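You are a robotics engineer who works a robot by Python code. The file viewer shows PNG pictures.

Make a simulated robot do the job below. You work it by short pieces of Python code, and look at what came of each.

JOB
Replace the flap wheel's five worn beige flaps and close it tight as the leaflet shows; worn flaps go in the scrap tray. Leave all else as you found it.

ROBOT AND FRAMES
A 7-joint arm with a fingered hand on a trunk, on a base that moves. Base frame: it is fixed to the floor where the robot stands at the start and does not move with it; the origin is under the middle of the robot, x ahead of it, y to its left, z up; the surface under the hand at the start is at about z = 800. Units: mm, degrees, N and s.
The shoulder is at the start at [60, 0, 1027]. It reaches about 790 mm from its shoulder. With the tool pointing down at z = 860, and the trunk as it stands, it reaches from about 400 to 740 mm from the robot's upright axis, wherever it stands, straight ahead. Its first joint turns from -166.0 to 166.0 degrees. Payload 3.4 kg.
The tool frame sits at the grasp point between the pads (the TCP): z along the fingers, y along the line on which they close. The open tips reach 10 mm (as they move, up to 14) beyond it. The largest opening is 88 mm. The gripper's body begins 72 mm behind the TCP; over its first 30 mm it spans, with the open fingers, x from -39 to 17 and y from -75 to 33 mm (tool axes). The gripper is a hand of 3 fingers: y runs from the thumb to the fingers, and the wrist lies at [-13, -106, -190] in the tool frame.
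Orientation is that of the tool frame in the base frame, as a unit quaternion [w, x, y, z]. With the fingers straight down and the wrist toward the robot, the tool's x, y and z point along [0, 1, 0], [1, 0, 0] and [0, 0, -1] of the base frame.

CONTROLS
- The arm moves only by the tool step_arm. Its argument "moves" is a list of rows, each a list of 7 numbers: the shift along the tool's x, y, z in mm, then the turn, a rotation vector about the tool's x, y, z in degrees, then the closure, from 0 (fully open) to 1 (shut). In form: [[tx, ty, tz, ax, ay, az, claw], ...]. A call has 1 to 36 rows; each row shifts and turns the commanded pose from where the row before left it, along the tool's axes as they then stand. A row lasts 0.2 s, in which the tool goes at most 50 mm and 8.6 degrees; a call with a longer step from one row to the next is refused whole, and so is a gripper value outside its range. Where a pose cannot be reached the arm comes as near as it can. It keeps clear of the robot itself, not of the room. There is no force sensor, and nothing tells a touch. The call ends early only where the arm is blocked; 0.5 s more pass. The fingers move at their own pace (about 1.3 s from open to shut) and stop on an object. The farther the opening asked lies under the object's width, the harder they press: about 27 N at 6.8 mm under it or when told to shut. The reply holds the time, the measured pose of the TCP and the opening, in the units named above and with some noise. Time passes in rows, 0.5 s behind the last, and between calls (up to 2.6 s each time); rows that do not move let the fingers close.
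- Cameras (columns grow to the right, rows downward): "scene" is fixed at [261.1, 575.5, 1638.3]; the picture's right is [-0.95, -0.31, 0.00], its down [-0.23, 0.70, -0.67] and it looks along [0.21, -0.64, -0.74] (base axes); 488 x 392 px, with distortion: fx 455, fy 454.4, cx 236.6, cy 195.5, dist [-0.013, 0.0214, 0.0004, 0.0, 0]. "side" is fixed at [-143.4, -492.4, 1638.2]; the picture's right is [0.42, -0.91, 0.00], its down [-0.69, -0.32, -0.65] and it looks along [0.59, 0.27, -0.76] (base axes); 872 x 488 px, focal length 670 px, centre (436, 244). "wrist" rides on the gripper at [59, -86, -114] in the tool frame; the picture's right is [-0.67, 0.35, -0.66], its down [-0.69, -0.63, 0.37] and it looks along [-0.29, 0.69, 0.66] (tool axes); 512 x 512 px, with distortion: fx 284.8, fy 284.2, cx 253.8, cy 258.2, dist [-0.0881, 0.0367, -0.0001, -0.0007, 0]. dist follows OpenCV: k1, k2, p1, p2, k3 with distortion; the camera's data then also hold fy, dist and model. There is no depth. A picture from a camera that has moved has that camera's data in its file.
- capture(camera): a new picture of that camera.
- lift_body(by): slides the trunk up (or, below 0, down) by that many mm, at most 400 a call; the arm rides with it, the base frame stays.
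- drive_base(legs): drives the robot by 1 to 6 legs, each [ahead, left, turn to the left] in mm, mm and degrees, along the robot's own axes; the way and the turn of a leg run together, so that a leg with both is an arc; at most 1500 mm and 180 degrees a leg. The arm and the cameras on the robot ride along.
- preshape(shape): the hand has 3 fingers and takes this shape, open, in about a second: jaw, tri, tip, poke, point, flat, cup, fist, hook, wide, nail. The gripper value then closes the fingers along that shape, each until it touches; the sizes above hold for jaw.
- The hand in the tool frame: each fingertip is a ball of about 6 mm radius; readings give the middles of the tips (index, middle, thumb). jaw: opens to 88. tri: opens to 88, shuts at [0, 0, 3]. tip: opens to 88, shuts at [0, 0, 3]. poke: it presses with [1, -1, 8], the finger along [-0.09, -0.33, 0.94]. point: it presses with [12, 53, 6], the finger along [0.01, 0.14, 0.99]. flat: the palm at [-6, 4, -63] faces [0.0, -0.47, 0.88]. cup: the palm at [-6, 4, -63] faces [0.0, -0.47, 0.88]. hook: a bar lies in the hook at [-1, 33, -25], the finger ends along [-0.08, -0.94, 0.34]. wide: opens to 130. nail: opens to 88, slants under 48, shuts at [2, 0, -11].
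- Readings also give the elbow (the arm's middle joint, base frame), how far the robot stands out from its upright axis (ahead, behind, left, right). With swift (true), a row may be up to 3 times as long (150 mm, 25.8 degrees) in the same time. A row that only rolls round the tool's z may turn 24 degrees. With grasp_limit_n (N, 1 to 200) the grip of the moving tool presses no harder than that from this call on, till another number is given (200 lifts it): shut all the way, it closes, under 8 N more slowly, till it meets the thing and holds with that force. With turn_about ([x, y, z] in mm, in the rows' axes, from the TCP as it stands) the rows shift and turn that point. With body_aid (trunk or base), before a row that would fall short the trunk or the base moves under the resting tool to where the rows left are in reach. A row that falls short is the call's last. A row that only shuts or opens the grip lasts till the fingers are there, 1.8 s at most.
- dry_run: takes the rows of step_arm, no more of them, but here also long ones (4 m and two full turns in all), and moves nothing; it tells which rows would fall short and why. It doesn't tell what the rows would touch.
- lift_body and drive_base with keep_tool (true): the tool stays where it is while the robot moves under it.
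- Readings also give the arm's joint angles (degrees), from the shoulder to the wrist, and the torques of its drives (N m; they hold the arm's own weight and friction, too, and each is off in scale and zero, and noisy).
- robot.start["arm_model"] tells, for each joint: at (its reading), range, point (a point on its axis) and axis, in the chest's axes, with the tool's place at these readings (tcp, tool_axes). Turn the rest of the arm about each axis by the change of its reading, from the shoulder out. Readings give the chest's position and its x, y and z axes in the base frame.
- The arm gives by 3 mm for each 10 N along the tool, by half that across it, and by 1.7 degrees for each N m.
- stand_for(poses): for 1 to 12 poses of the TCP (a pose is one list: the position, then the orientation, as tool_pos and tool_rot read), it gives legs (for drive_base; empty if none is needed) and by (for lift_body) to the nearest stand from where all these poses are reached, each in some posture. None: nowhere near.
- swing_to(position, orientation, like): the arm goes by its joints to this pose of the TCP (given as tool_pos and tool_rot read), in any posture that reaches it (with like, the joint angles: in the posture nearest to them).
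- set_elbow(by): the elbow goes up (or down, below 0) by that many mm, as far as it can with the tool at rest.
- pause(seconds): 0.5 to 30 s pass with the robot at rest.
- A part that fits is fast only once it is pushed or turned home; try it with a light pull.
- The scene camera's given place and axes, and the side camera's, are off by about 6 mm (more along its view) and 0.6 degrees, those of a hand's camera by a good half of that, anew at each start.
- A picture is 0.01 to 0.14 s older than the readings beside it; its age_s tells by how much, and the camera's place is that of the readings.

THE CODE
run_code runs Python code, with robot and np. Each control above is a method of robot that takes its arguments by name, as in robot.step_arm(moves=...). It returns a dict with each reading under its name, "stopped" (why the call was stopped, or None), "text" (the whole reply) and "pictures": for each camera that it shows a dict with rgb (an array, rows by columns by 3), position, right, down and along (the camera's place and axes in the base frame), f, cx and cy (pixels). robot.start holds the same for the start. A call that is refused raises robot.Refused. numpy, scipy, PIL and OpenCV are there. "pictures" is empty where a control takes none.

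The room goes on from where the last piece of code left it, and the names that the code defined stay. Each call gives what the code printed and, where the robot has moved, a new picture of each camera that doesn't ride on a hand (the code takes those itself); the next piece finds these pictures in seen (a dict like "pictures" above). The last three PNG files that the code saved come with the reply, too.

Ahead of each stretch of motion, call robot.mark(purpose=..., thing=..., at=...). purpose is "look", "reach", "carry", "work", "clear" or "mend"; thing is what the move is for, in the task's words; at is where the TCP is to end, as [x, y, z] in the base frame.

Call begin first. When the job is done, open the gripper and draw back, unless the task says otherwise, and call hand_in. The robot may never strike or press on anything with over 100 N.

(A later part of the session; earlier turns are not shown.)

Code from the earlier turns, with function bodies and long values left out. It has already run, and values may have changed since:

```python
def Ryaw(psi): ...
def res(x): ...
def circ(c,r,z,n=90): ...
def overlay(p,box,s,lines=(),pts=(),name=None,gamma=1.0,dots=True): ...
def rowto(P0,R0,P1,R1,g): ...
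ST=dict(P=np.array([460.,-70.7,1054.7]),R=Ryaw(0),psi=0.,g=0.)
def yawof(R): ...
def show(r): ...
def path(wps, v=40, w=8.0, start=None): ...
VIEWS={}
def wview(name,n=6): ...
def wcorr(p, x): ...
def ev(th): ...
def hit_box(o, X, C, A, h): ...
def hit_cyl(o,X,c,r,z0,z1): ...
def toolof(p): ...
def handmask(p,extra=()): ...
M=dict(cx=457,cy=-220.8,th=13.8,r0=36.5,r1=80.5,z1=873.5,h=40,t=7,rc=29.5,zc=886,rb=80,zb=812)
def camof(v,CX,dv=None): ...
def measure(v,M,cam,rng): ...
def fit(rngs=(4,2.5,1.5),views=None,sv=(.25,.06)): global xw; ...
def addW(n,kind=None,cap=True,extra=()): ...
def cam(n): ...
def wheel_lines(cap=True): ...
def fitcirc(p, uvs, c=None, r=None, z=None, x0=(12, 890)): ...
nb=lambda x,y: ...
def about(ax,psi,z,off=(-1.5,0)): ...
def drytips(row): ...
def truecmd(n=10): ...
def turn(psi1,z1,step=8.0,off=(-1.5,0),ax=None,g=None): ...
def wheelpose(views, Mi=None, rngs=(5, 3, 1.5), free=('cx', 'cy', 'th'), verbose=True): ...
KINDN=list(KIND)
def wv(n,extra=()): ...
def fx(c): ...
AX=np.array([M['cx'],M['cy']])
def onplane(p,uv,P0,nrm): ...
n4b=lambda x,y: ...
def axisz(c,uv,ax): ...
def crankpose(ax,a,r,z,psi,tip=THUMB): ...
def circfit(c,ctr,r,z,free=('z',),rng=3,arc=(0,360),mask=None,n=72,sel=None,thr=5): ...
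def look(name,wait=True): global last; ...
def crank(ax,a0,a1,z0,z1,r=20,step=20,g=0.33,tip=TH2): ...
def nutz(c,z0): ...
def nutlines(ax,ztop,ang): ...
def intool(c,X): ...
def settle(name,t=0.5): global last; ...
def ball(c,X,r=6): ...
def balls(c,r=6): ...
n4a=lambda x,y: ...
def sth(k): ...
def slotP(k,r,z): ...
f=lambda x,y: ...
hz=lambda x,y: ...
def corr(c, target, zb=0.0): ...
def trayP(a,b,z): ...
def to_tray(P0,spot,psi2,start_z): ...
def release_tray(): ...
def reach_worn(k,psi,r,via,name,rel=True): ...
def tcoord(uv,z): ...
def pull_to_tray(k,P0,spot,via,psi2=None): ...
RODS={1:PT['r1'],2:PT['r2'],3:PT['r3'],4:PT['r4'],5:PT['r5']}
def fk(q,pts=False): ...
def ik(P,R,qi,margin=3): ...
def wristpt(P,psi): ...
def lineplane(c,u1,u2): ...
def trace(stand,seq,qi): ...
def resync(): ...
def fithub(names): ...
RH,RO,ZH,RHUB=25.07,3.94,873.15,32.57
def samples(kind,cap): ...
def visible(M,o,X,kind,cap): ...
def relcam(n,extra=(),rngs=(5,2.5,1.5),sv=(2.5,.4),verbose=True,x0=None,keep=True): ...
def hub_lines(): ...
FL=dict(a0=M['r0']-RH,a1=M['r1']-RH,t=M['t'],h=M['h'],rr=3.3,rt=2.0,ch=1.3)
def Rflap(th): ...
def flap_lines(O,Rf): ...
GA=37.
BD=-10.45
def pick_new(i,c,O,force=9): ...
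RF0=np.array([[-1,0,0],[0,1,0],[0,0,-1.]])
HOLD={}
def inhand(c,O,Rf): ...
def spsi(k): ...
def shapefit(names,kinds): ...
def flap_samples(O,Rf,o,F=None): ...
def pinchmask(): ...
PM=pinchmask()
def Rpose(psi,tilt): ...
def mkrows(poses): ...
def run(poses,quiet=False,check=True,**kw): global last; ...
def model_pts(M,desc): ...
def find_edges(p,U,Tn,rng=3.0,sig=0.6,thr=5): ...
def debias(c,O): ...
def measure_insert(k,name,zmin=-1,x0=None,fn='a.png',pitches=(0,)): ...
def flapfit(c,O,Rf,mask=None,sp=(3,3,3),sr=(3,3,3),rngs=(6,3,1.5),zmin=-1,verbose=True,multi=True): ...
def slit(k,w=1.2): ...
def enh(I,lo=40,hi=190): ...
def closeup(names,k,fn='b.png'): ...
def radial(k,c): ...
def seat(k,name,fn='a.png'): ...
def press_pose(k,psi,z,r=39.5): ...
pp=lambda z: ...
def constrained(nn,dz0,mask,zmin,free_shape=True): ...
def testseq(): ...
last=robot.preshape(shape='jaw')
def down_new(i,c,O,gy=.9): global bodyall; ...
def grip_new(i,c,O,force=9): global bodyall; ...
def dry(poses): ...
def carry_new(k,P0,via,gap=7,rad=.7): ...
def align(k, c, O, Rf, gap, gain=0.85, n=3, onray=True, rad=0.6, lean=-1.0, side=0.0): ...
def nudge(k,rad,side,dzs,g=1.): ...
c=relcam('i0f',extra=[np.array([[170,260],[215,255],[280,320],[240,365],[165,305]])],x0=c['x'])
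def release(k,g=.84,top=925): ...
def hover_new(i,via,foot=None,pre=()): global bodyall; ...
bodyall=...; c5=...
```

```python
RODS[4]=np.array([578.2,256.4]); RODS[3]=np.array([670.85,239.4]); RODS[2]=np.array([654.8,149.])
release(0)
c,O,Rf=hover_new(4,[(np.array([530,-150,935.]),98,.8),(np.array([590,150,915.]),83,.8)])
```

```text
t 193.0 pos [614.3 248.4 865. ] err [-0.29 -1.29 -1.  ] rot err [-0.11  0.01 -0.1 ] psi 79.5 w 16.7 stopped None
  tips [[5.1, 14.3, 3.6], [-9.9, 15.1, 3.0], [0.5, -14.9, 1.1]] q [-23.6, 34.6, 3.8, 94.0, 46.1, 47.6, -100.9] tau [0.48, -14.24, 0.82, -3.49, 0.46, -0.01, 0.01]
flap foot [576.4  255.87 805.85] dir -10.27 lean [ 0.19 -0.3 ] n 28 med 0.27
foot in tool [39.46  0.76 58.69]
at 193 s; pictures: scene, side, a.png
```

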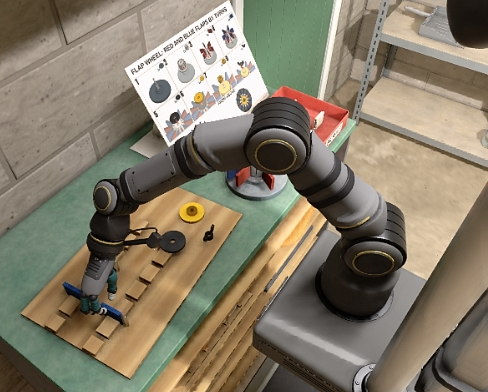

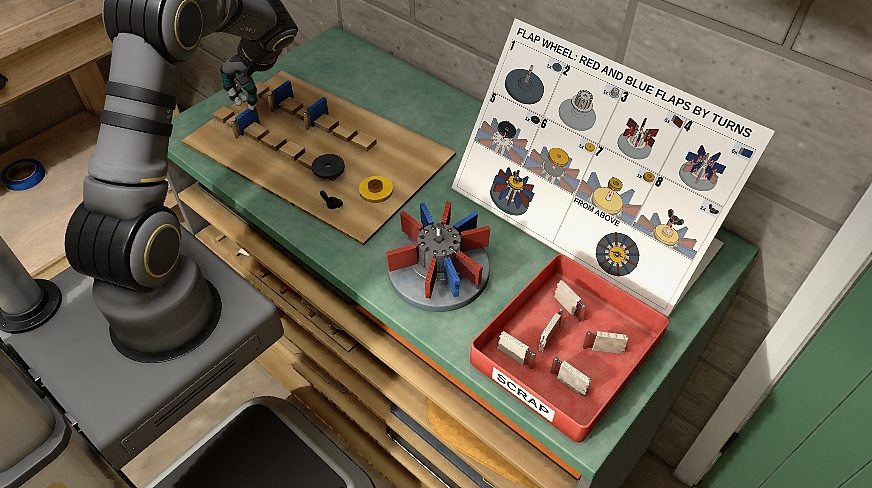

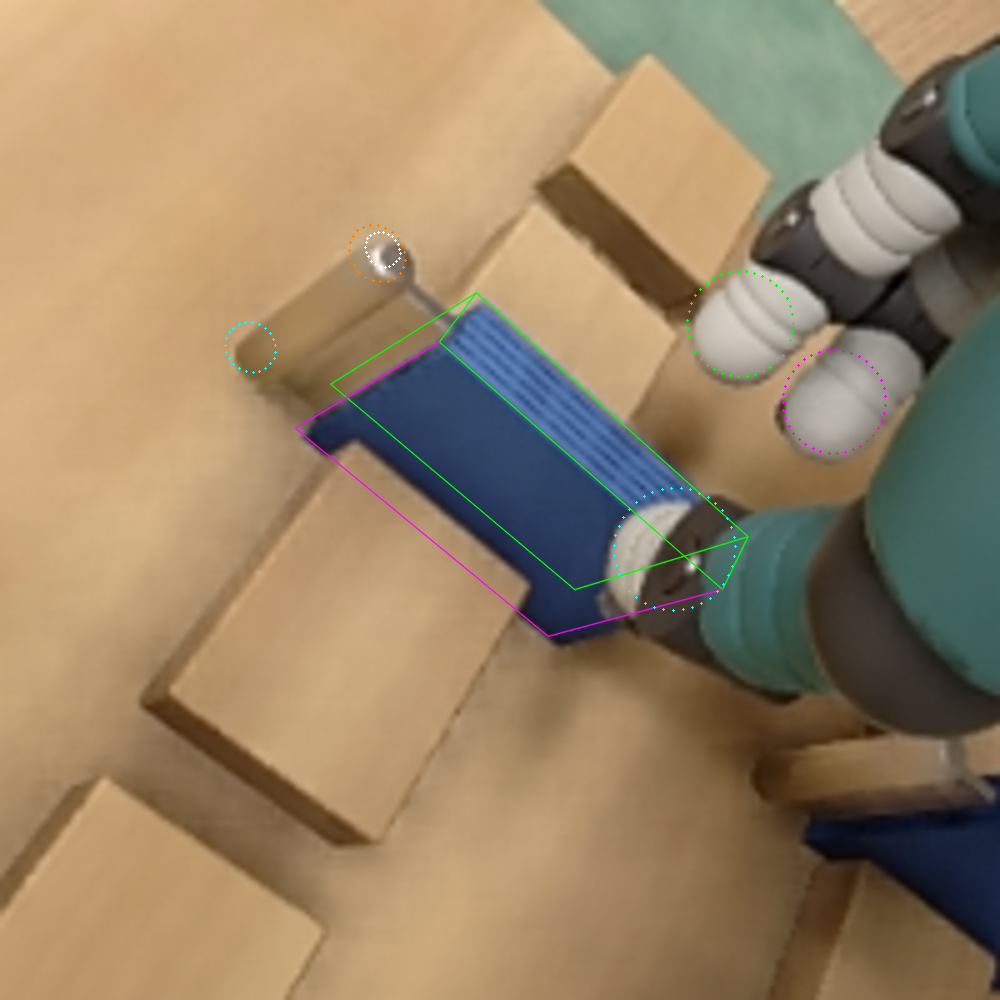

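```python
O=O+1.4*ev(BD)
def down_new(i,c,O,gy=.9):
    psi=ST['psi']; d=intool(c,O); tg=ST['P']+ST['R']@np.array([.8*(d[0]-GA),gy*(d[1]+1.0),d[2]-33.0+.3]); z0=ST['P'][2]
    assert np.linalg.norm((tg-ST['P'])[:2])<8
    run([(np.r_[tg[:2],z],psi,.8) for z in[z0-4,z0-12,z0-20,tg[2]+2,tg[2]]])
    p=look('b%db'%i); c=cam('b%db'%i); c['T'],c['R']=toolof(p)
    global bodyall; bodyall=False
    O,Rf=flapfit(c,O,Rflap(BD),mask=PM,sp=(2,2,1),sr=(.7,.7,1),zmin=14); d=intool(c,O); print('foot in tool',d)
    bodyall=True
    overlay(c,(120,220,290,390),6,flap_lines(O,Rf)+balls(c),name='a.png',gamma=.8)
    return c,O,Rf
c,O,Rf=down_new(4,c,O)
```

```text
t 194.4 pos [614.9 251.7 839.2] err [ 0.86  0.3  -0.81] rot err [-0.12 -0.1  -0.1 ] psi 79.5 w 16.7 stopped None
  tips [[5.1, 14.3, 3.6], [-9.9, 15.1, 3.0], [0.5, -14.9, 1.1]] q [-22.9, 37.8, 5.0, 94.3, 47.5, 44.7, -103.7] tau [0.22, -14.44, 0.9, -3.35, 0.39, 0.05, 0.01]
flap foot [577.38 255.21 805.55] dir -10.28 lean [-0.25 -0.1 ] n 27 med 0.21
foot in tool [37.17 -0.98 33.63]
at 194 s; pictures: scene, side, a.png
```

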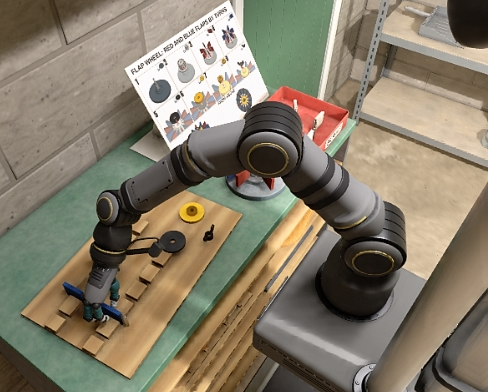

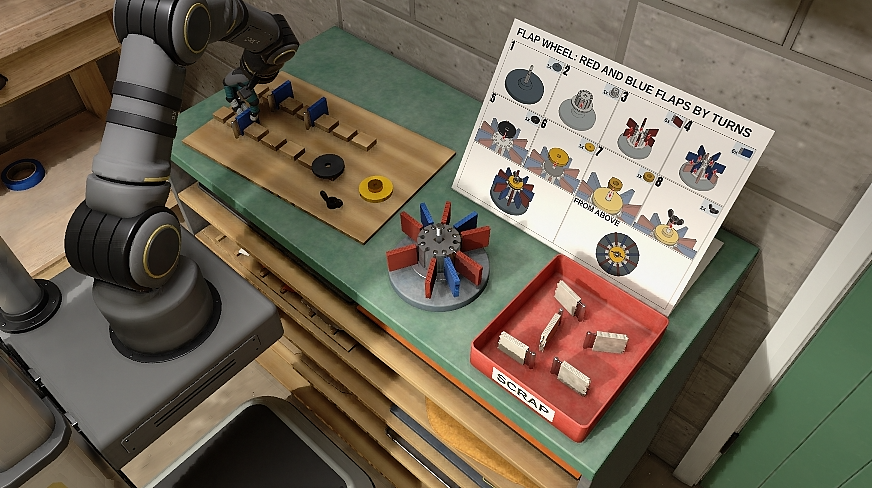

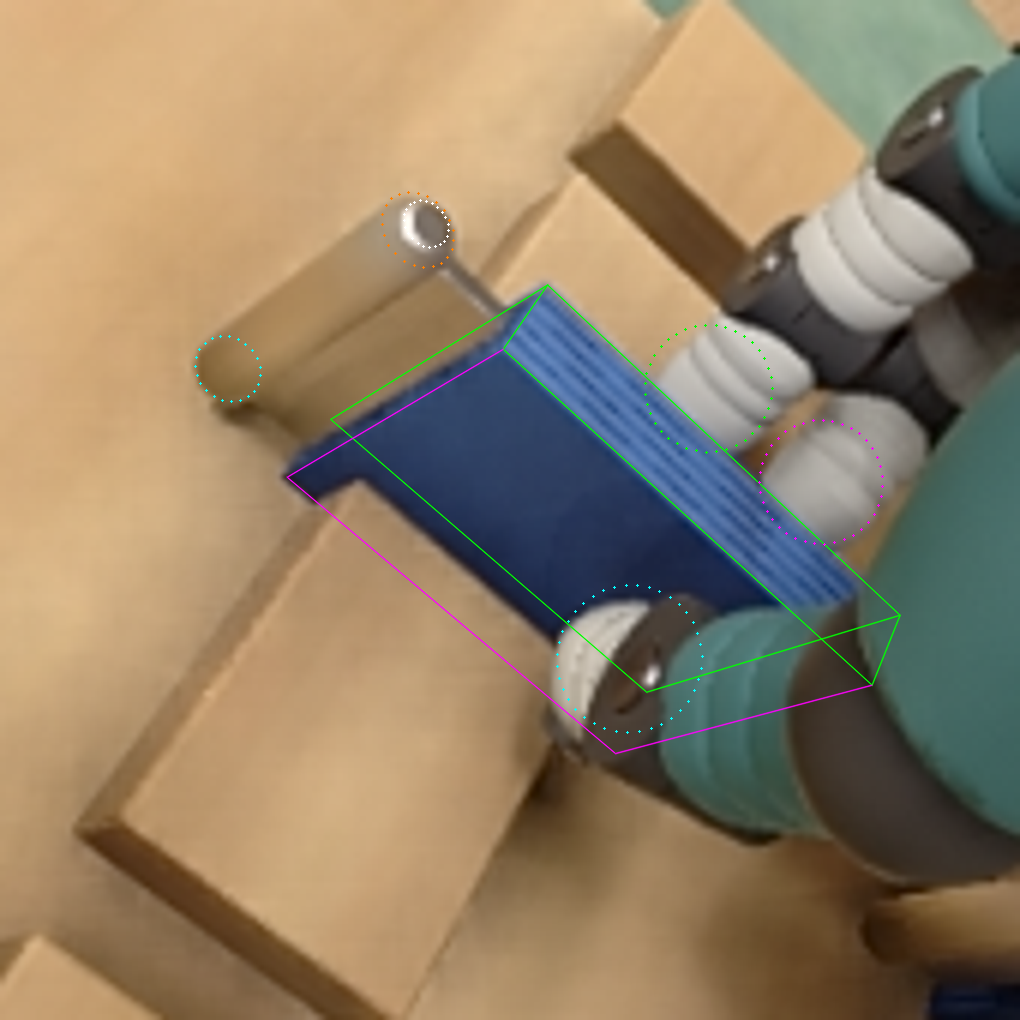

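```python
def grip_new(i,c,O,force=9):
    psi=ST['psi']; d=intool(c,O); assert abs(d[1]+1.0)<3.5
    P0=ST['P']+ST['R']@np.array([0,.6*(d[1]+1.0),0])
    run([(P0,psi,.88),(P0,psi,1.),(P0,psi,1.),(P0,psi,1.)],grasp_limit_n=force)
    assert 5<last['opening']<12 if 'opening' in last else True
    return P0
print([k for k in last.keys()])
P0=grip_new(4,c,O)
HOLD['O']=np.array([36.3,-2.4,33.7]); HOLD['R']=RF0.copy(); ODO=np.array([0.,-1.2,.8])
carry_new(9,P0,[(np.array([600,205,915.]),76,1),(np.array([500,-140,960.]),26,1),(np.array([474,-258,957.]),15,1,30)])
c,O,Rf=measure_insert(9,'i9a')
```

```text
['stopped', 'text', 'time', 'tool_pos', 'tool_rot', 'grip_width', 'shape', 'fingertips', 'joint angles', 'joint torques', 'elbow', "joints allow a turn about the tool's z of", 'trunk travel left (down, up)', 'robot x, y, heading', 'stands out', 'chest position', 'chest axes', 'pictures']
t 196.2 pos [614.8 251.5 839.3] err [ 0.76  0.09 -0.71] rot err [-0.12 -0.1  -0.1 ] psi 79.5 w 4.9 stopped None
  tips [[3.9, 7.5, 2.9], [-10.5, 6.8, 3.7], [-0.5, -9.7, 2.4]] q [-22.9, 37.8, 5.0, 94.3, 47.5, 44.7, -103.8] tau [0.01, -14.24, 0.76, -3.55, 0.41, 0.1, 0.07]
t 200.9 pos [ 472.3 -280.   914.1] err [ 1.16 -2.05  1.05] rot err [-0.04  0.32  0.08] psi 14.1 w 4.2 stopped None
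  tips [[5.3, 5.3, 3.0], [-9.1, 5.3, 3.5], [0.3, -10.3, 2.1]] q [24.2, 30.9, -27.4, 94.0, 57.5, 64.5, -108.1] tau [-0.07, -13.58, -1.47, -3.62, 0.51, 0.07, 0.03]
i9a hand true [ 472.51 -279.97  913.96] yaw 15.15 true-read [ 1.44 -1.27  0.99  0.16 -0.09  0.9 ] n 309 med 0.33 play [ 1.3  0.3 -5.2  0.5 -0.2 -0.1 -0.4 -0.2 -5.9]
in hand: foot [35.28 -0.5  34.28] turn about tool xyz [ 1.56 -3.11  3.48]
score 47 foot-hole: radial 2.79 side 2.06 height 6.98 | along the ray radial 3.67 side 6.04 | lean radial -3.06 side 1.76 yaw -2.42
at 201 s; pictures: scene, side, a.png
```

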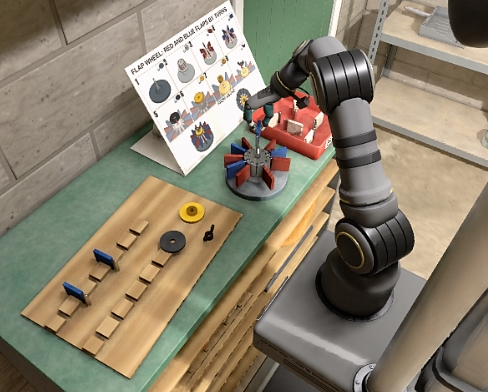

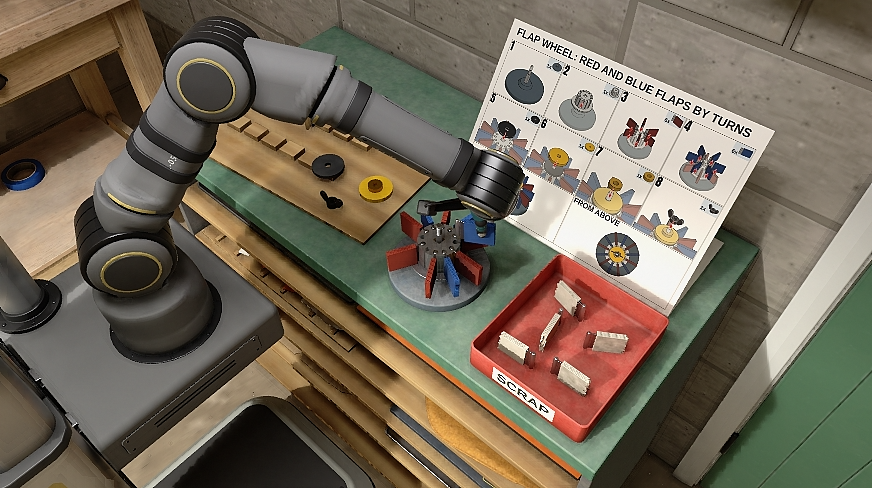

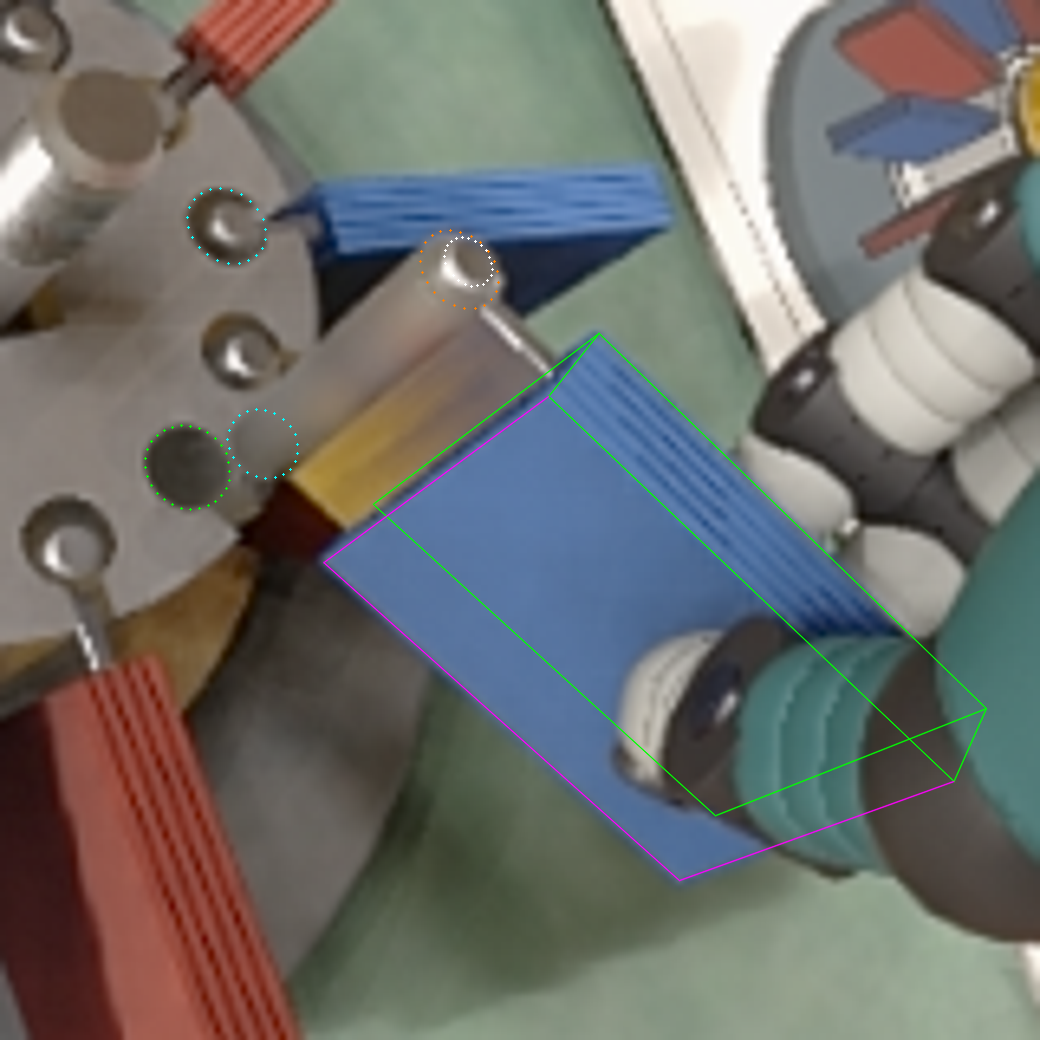

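```python
run(align(9,c,O,Rf,2.5,onray=False,side=-.3))
c,O,Rf=measure_insert(9,'i9b',x0=c['x'])
```

```text
shift [-2.11  0.72 -5.56] psi 16.25 tilt [-1.46  1.76 -0.  ]
t 201.8 pos [ 468.5 -278.   908.6] err [-0.53 -0.77  1.11] rot err [-0.27  0.1   0.11] psi 16.2 w 4.2 stopped None
  tips [[5.3, 5.3, 3.0], [-9.1, 5.3, 3.5], [0.3, -10.3, 2.1]] q [26.3, 32.8, -26.5, 92.7, 58.5, 67.6, -110.4] tau [-0.08, -13.67, -1.51, -3.41, 0.46, 0.13, 0.03]
i9b hand true [ 469.79 -278.65  908.34] yaw 17.33 true-read [ 0.4  -1.45  1.33  0.22 -0.16  0.94] n 313 med 0.33 play [ 1.4  0.4 -5.1  0.8  0.   0.  -0.4 -0.2 -5.8]
in hand: foot [35.14  0.03 34.63] turn about tool xyz [ 1.59 -3.28  4.1 ]
score 52 foot-hole: radial 0.01 side -0.17 height 2.05 | along the ray radial 0.16 side 1.08 | lean radial -1.54 side 0.14 yaw -0.90
at 202 s; pictures: scene, side, a.png
```

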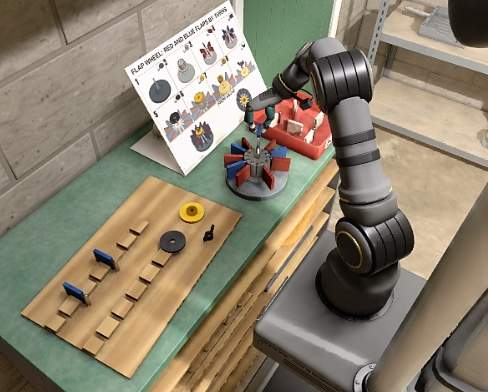

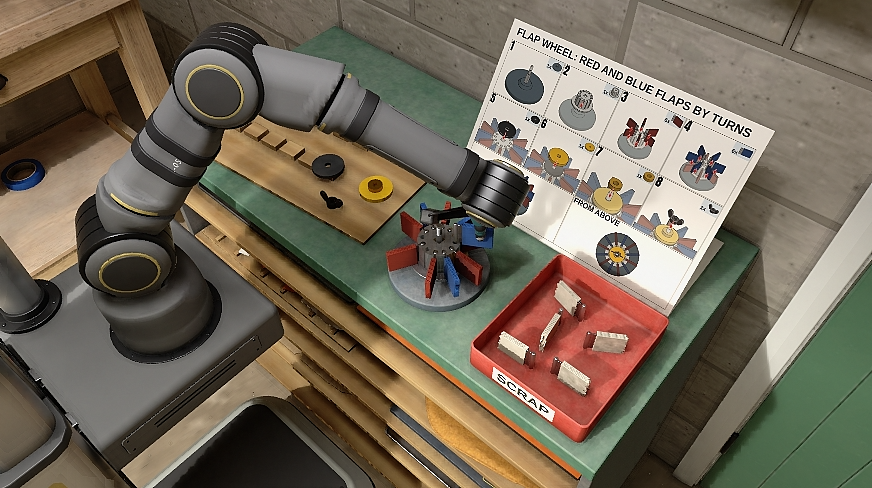

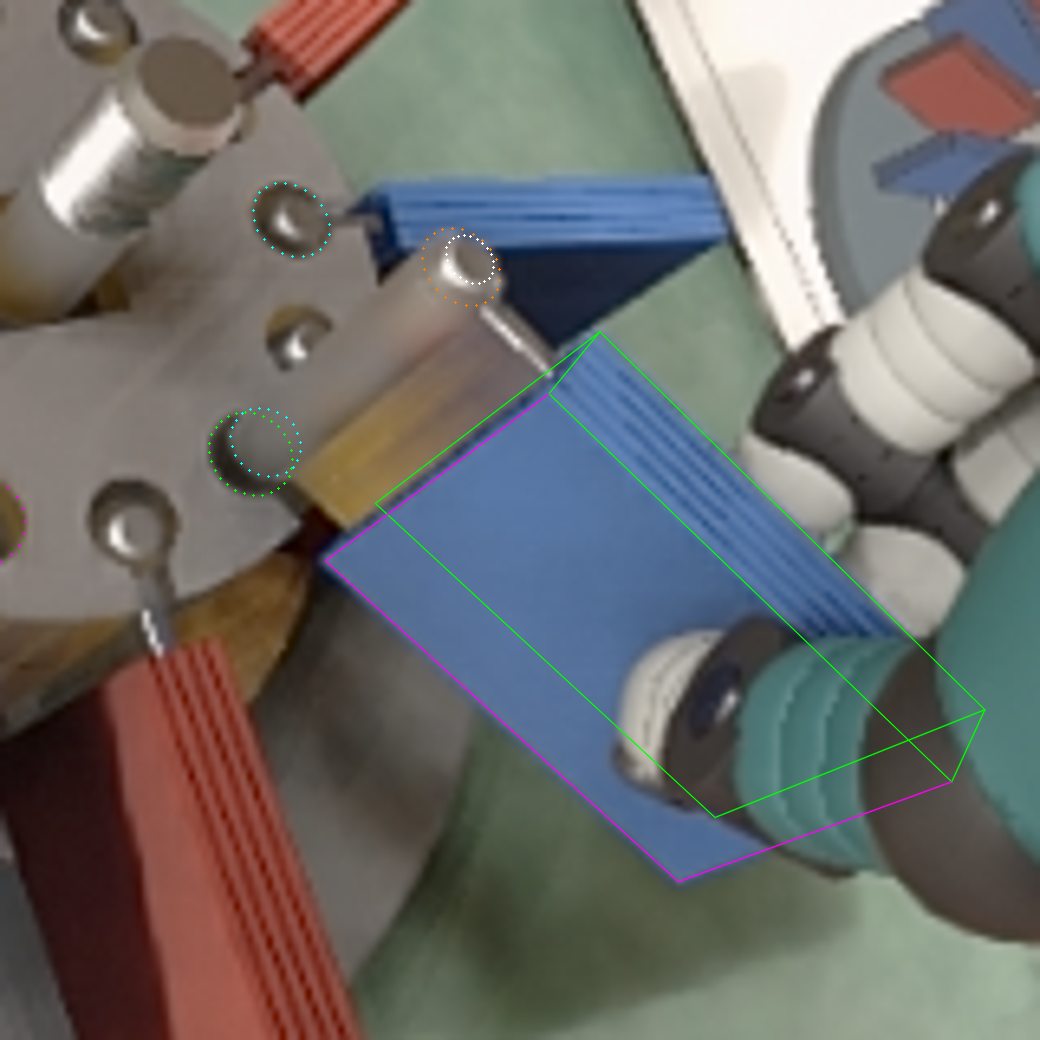

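```python
nudge(9,.5,0,[-1.5,-3.5,-5.5,-7.5])
c,O,Rf=measure_insert(9,'i9c',x0=c['x'],zmin=8,pitches=(0,3))
```

```text
t 202.9 pos [ 470.4 -279.1  900.7] err [ 1.25 -1.38  0.71] rot err [-0.2   0.19  0.02] psi 16.2 w 4.2 stopped None
  tips [[5.3, 5.3, 3.0], [-9.1, 5.3, 3.5], [0.3, -10.3, 2.1]] q [26.5, 33.6, -26.1, 92.8, 59.0, 66.9, -111.1] tau [-0.23, -12.78, -1.32, -3.38, 0.52, 0.13, 0.04]
i9c hand true [ 469.96 -278.95  901.33] yaw 17.27 true-read [-0.18 -0.84  0.83  0.2  -0.24  1.02] n 306 med 0.32 play [ 1.3  0.4 -5.1  0.9 -0.  -0.  -0.5 -0.2 -5.9]
in hand: foot [35.11  0.   34.79] turn about tool xyz [ 1.69 -3.35  4.05]
score 48 foot-hole: radial 0.19 side -0.03 height -5.08 | along the ray radial -0.05 side -3.15 | lean radial -1.55 side 0.24 yaw -0.91
at 203 s; pictures: scene, side, a.png
```

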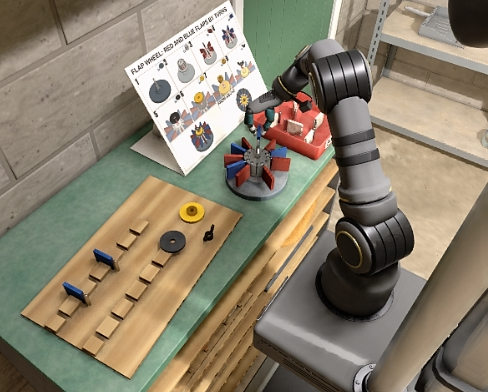

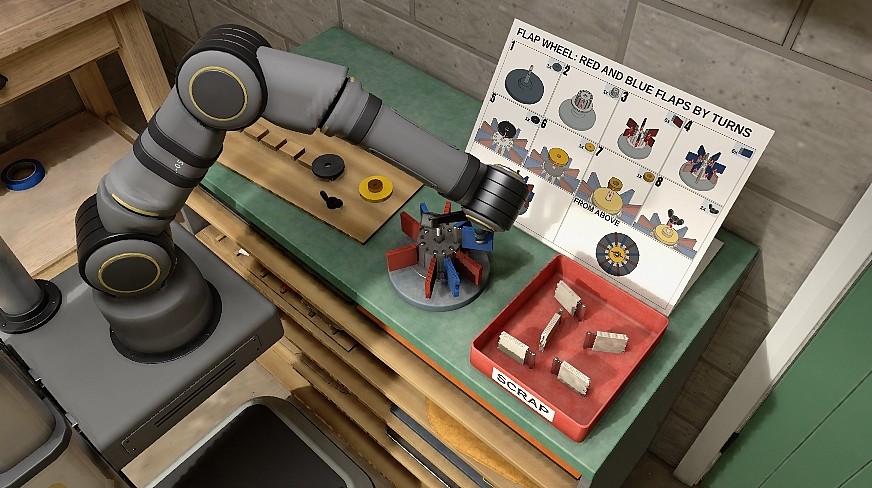

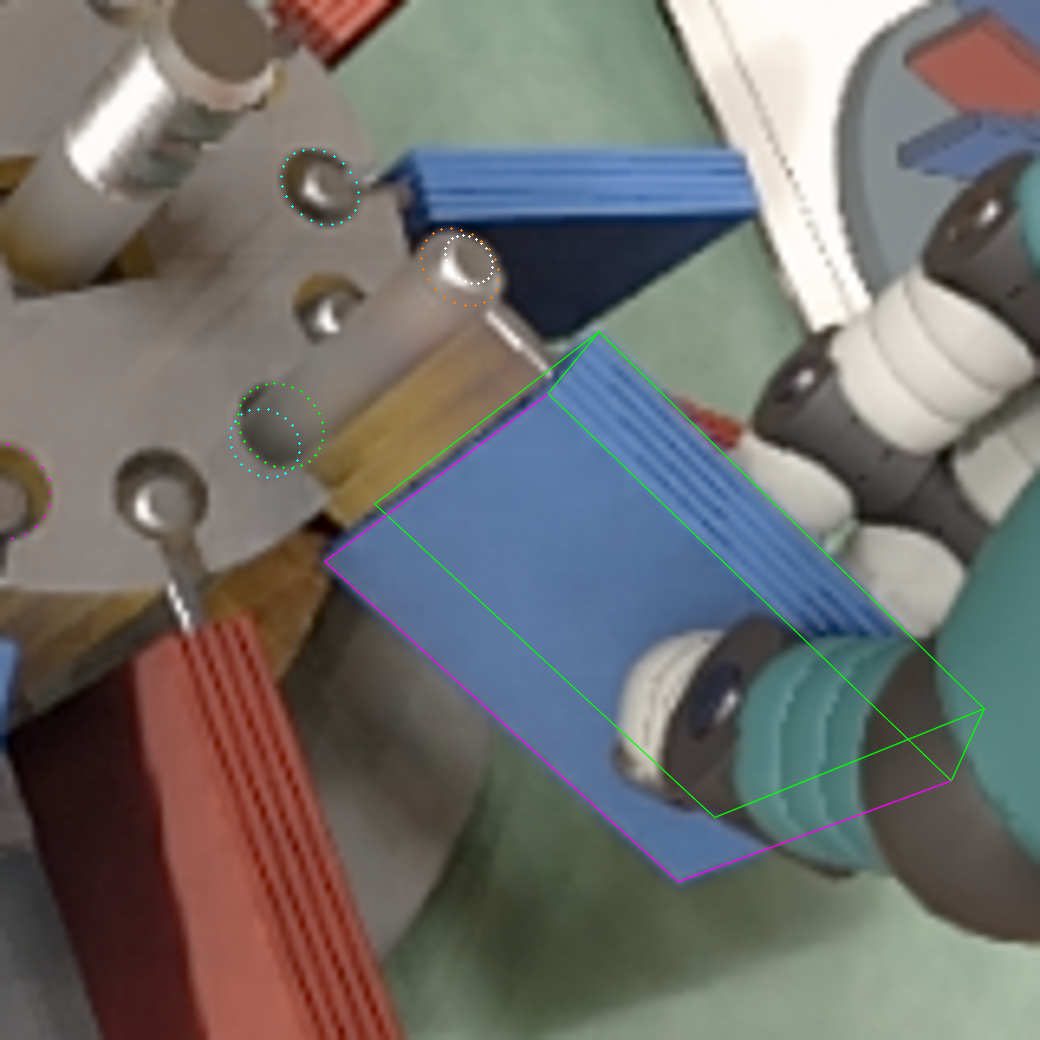

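```python
def slide(k,dz,rad=.6,side=0.,step=5.):
    n=int(np.ceil(abs(dz)/step)); P=ST['P'].copy()
    return run([(P+(rad*ev(sth(k))+side*ev(sth(k)+90)+[0,0,dz])*(i+1)/n,ST['psi'],1.) for i in range(n)])
def seatview(k,name,fn='a.png'):
    global c
    p=look(name); c=relcam(name,extra=[np.array([[170,260],[215,250],[280,320],[240,365],[165,305]])],x0=c['x'])
    O=c['T']+c['R']@HOLD['O']; print('foot above seat if unslipped %.1f'%(O[2]+FL['h']-872.8),'TCP r %.1f'%np.linalg.norm(c['T'][:2]-np.array(AX)[:2]))
    overlay(c,(120,215,280,375),6.5,flap_lines(slotP(k,RH,872.8-FL['h']),Rflap(sth(k)))[:2]+flap_lines(O,c['R']@HOLD['R'])[:1]+[circ(slotP(k,RH,ZH),RO,ZH,30)],name=fn,gamma=.7)
slide(9,-27,.6)
seatview(9,'i9d')
```

```text
t 204.4 pos [ 468.3 -279.   873.4] err [-1.   -0.7   0.41] rot err [-0.2   0.19  0.02] psi 16.2 w 4.1 stopped None
  tips [[5.3, 5.3, 3.0], [-9.1, 5.3, 3.5], [0.3, -10.3, 2.1]] q [27.7, 36.6, -24.7, 93.5, 61.1, 64.7, -114.5] tau [0.25, -13.03, -1.35, -3.37, 0.48, 0.14, 0.02]
i9d hand true [ 469.73 -279.65  873.95] yaw 17.25 true-read [ 0.7   0.08  1.99  0.26 -0.06  0.96] n 318 med 0.39 play [ 1.2  0.6 -5.   0.9 -0.1 -0.2 -0.6 -0.2 -5.9]
foot above seat if unslipped 6.4 TCP r 62.2
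at 204 s; pictures: scene, side, a.png
```

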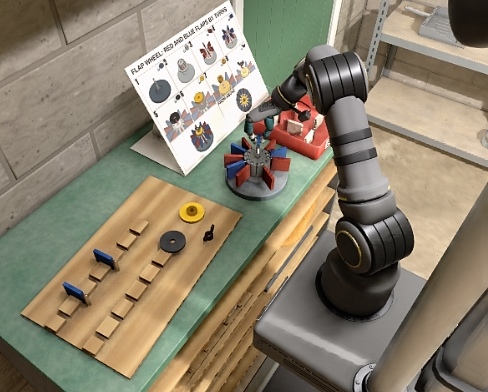

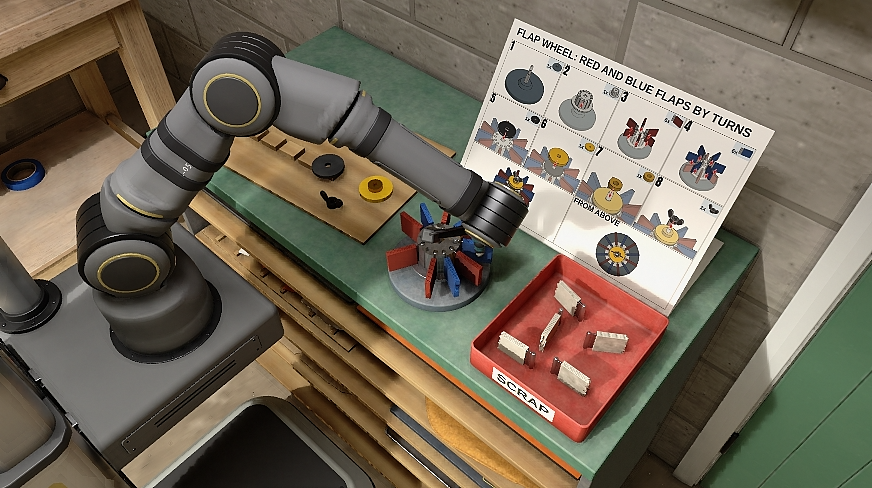

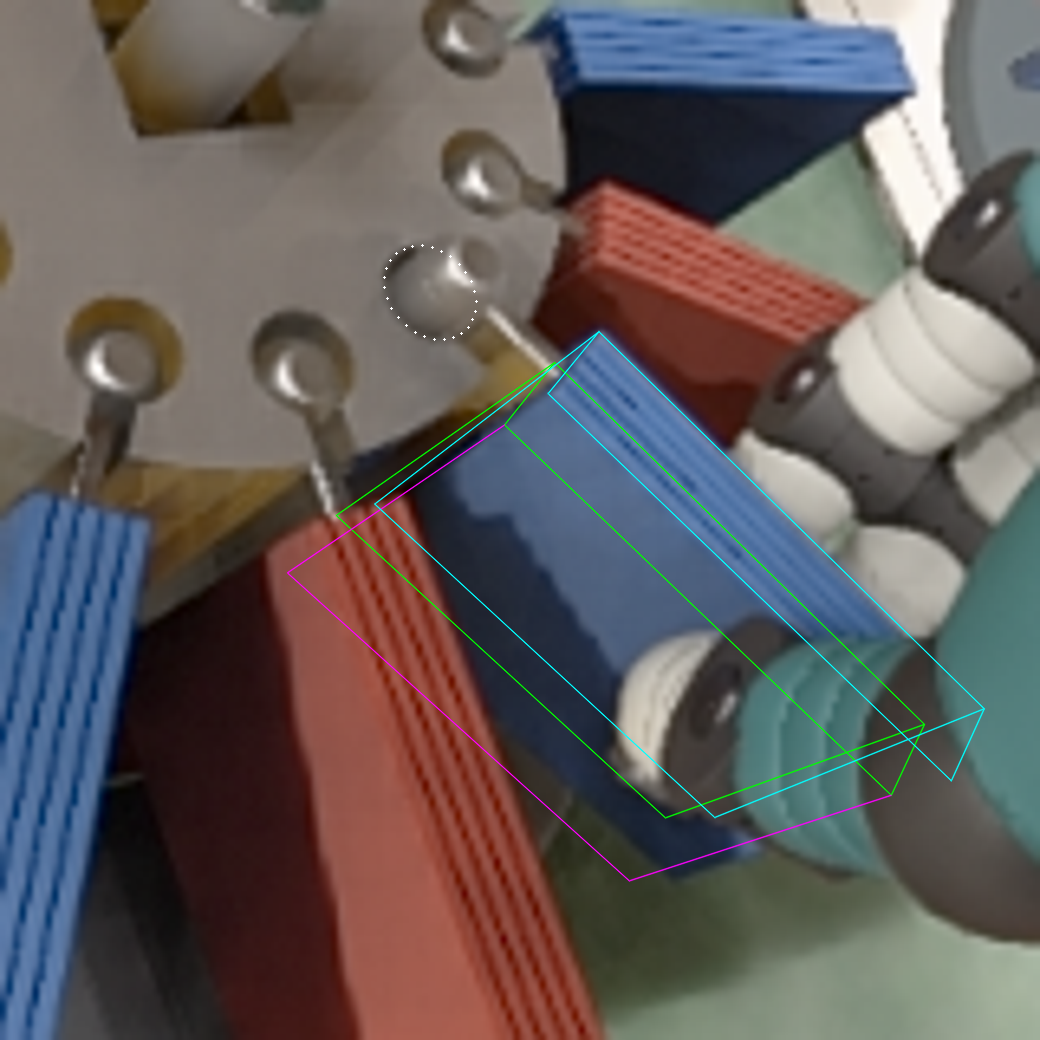

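```python
slide(9,-8.5,0,step=3)
seatview(9,'i9e')
```

```text
t 205.2 pos [ 468.8 -280.4  866.2] err [-0.5  -2.1   1.71] rot err [-0.1   0.12  0.11] psi 16.2 w 4.1 stopped None
  tips [[5.3, 5.3, 3.0], [-9.1, 5.3, 3.5], [0.3, -10.3, 2.1]] q [28.1, 37.5, -24.3, 93.6, 61.7, 64.2, -115.4] tau [0.17, -11.78, -1.33, -2.83, 0.3, -0.03, -0.02]
i9e hand true [ 469.61 -280.03  867.13] yaw 17.24 true-read [-0.84 -1.09  1.05  0.15 -0.14  0.83] n 310 med 0.37 play [ 1.1  0.5 -4.9  0.8 -0.1 -0.2 -0.5 -0.2 -5.9]
foot above seat if unslipped -0.4 TCP r 62.5
at 205 s; pictures: scene, side, a.png
```

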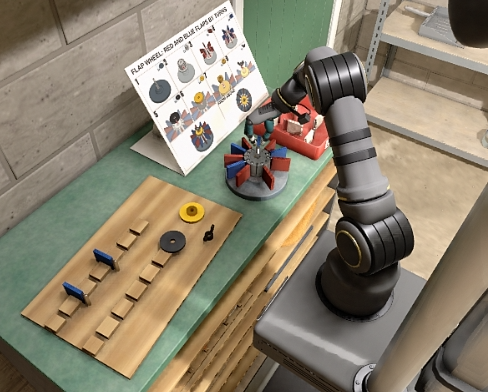

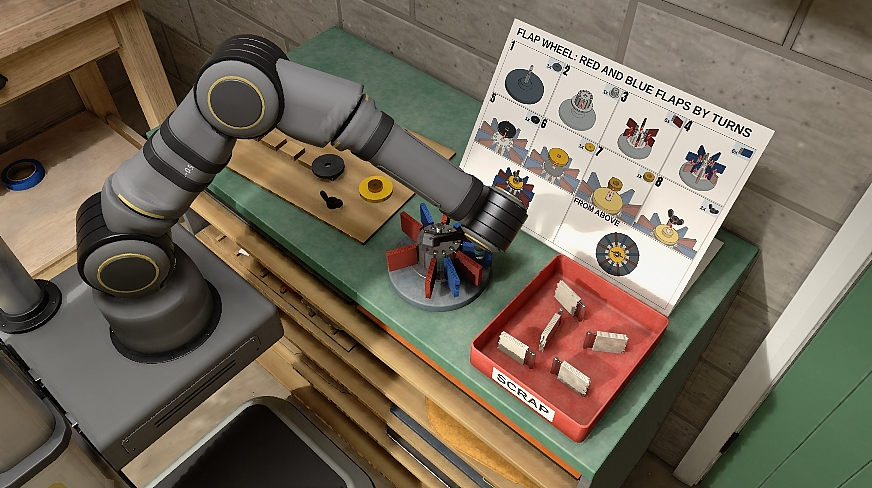

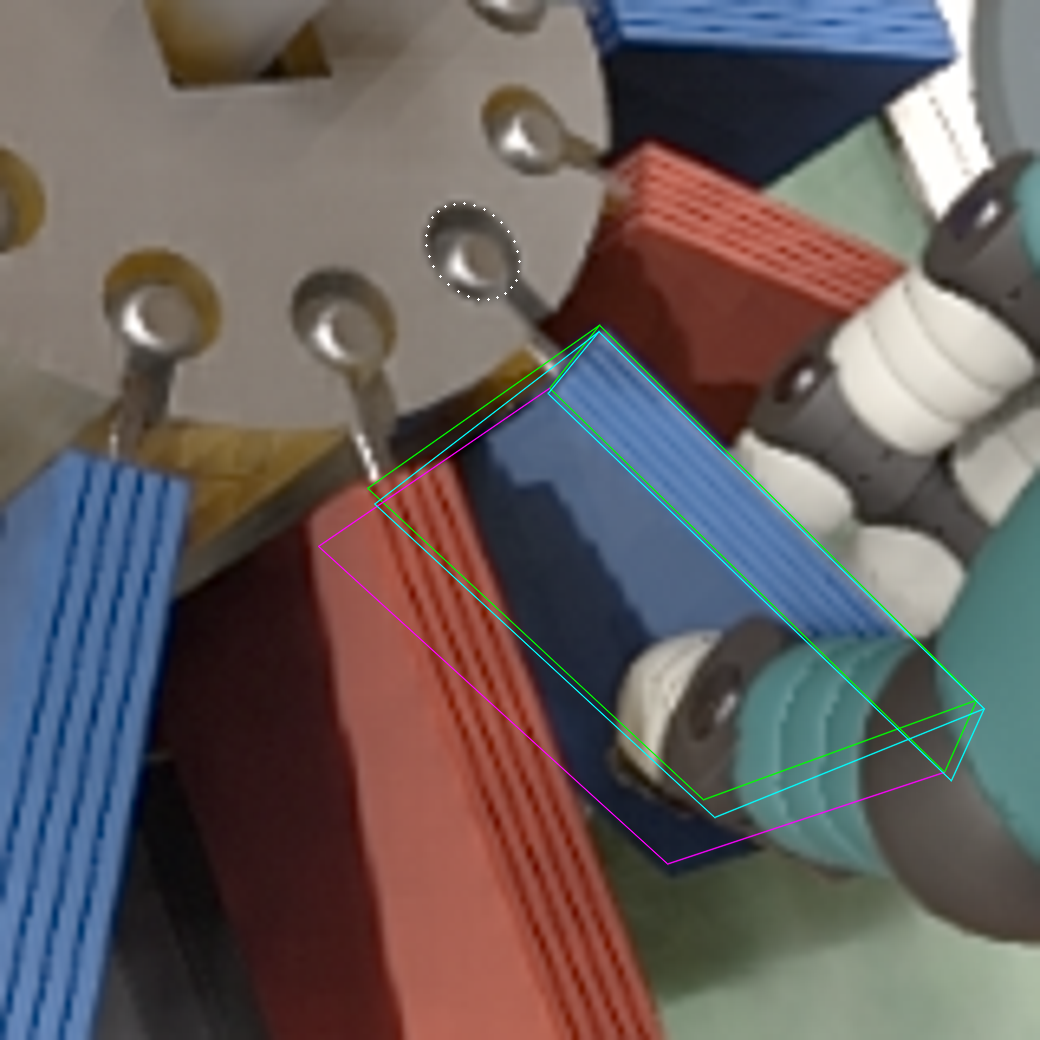

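```python
release(9)
c,O,Rf=hover_new(2,[(np.array([480,-268,935.]),21,.8),(np.array([570,-90,938.]),50,.8),(np.array([672,100,912.]),75,.8)])
```

```text
t 209.9 pos [691.8 143.7 865.6] err [ 0.61  1.41 -0.4 ] rot err [-0.32  0.26  0.12] psi 79.5 w 17.2 stopped None
  tips [[5.4, 14.7, 3.6], [-9.3, 14.7, 2.6], [-0.3, -14.6, 3.0]] q [-15.3, 49.8, -3.2, 67.8, 43.7, 65.3, -103.3] tau [0.41, -16.62, 0.14, -3.85, 0.48, 0.04, 0.01]
flap foot [655.6  148.72 806.25] dir -10.84 lean [-0.39  0.07] n 29 med 0.24
foot in tool [37.08  0.45 59.03]
at 210 s; pictures: scene, side, a.png
```

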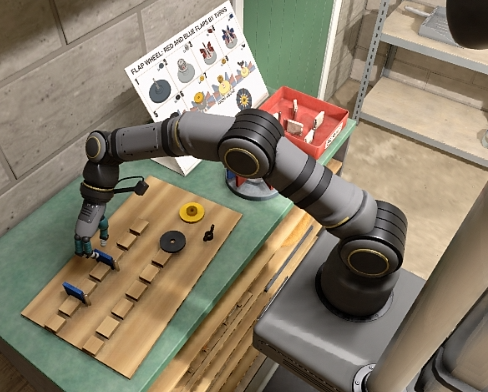

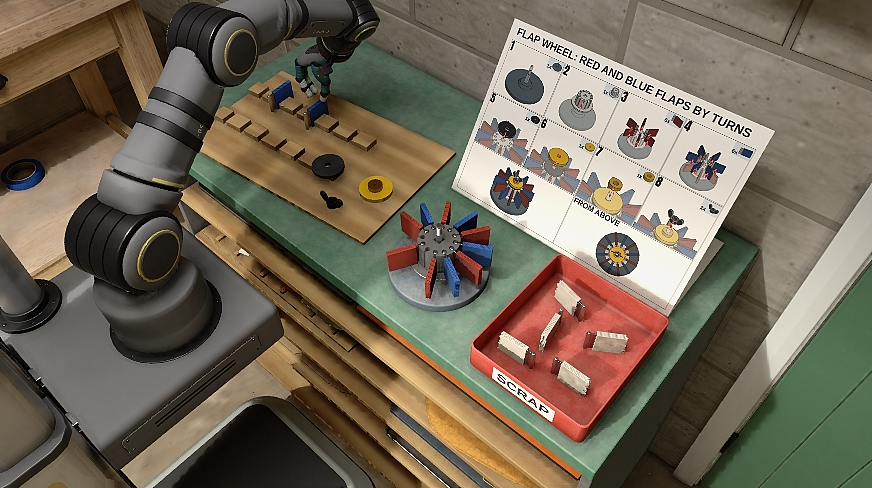

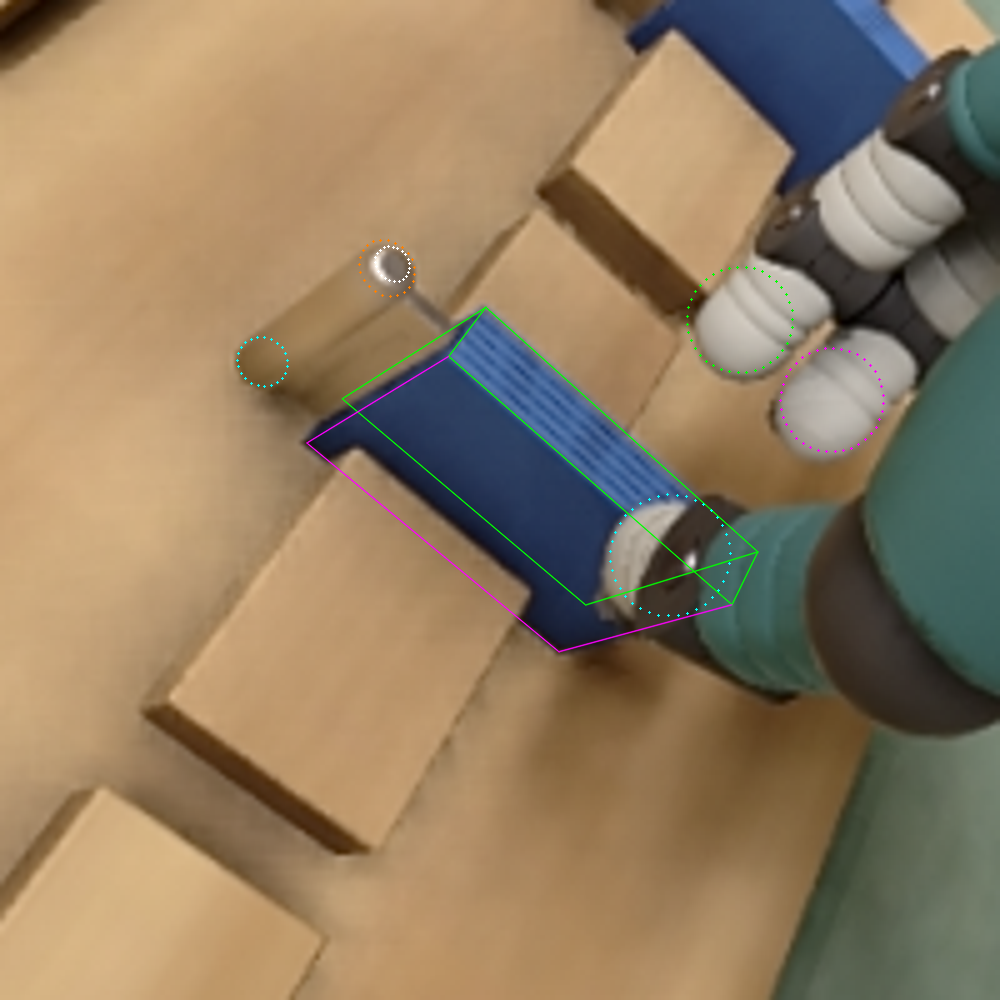

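```python
c,O,Rf=down_new(2,c,O)
HOLD['O']=np.array([35.7,-1.6,34.0]); HOLD['R']=RF0.copy(); ODO=np.array([0.,-1.0,1.])
k=5; psi=spsi(5); tg=slotP(k,RH+.7,ZH+7)-Ryaw(psi)@HOLD['O']-ODO; print(psi,tg)
via5=[(np.array([672,122,912.]),62,1),(np.array([520,-30,950.]),-25,1),(np.array([410,-168,950.]),-94,1)]
P0=ST['P'].copy(); up=[(P0+[0,0,32],ST['psi'],1.)]
ps=up+path(via5+[(tg+[0,0,24],psi,1,24),(tg,psi,1,11)],start=up[-1],v=40)+[(tg-[0,0,48],psi,1)]
print(len(ps)); print(dry(ps))
```

```text
t 211.3 pos [691.  141.8 839.2] err [-0.36 -1.78 -0.47] rot err [-0.22  0.13  0.01] psi 79.5 w 17.2 stopped None
  tips [[5.4, 14.7, 3.6], [-9.3, 14.7, 2.6], [-0.3, -14.6, 3.0]] q [-14.8, 52.5, -2.4, 68.0, 44.2, 62.8, -105.2] tau [0.33, -16.02, 0.19, -4.08, 0.43, 0.12, 0.04]
flap foot [654.77 148.26 805.85] dir -10.37 lean [-0.08 -0.04] n 26 med 0.07
foot in tool [37.5  -1.6  31.78]
-105.86000000000001 [ 394.08 -203.29  913.15]
27
every row is in reach
fingertips at the last pose, as now bent (base frame): [[394.0, -220.0, 862.0], [381.0, -215.0, 862.0], [398.0, -189.0, 862.0]]
at 211 s; pictures: scene, side, a.png
```

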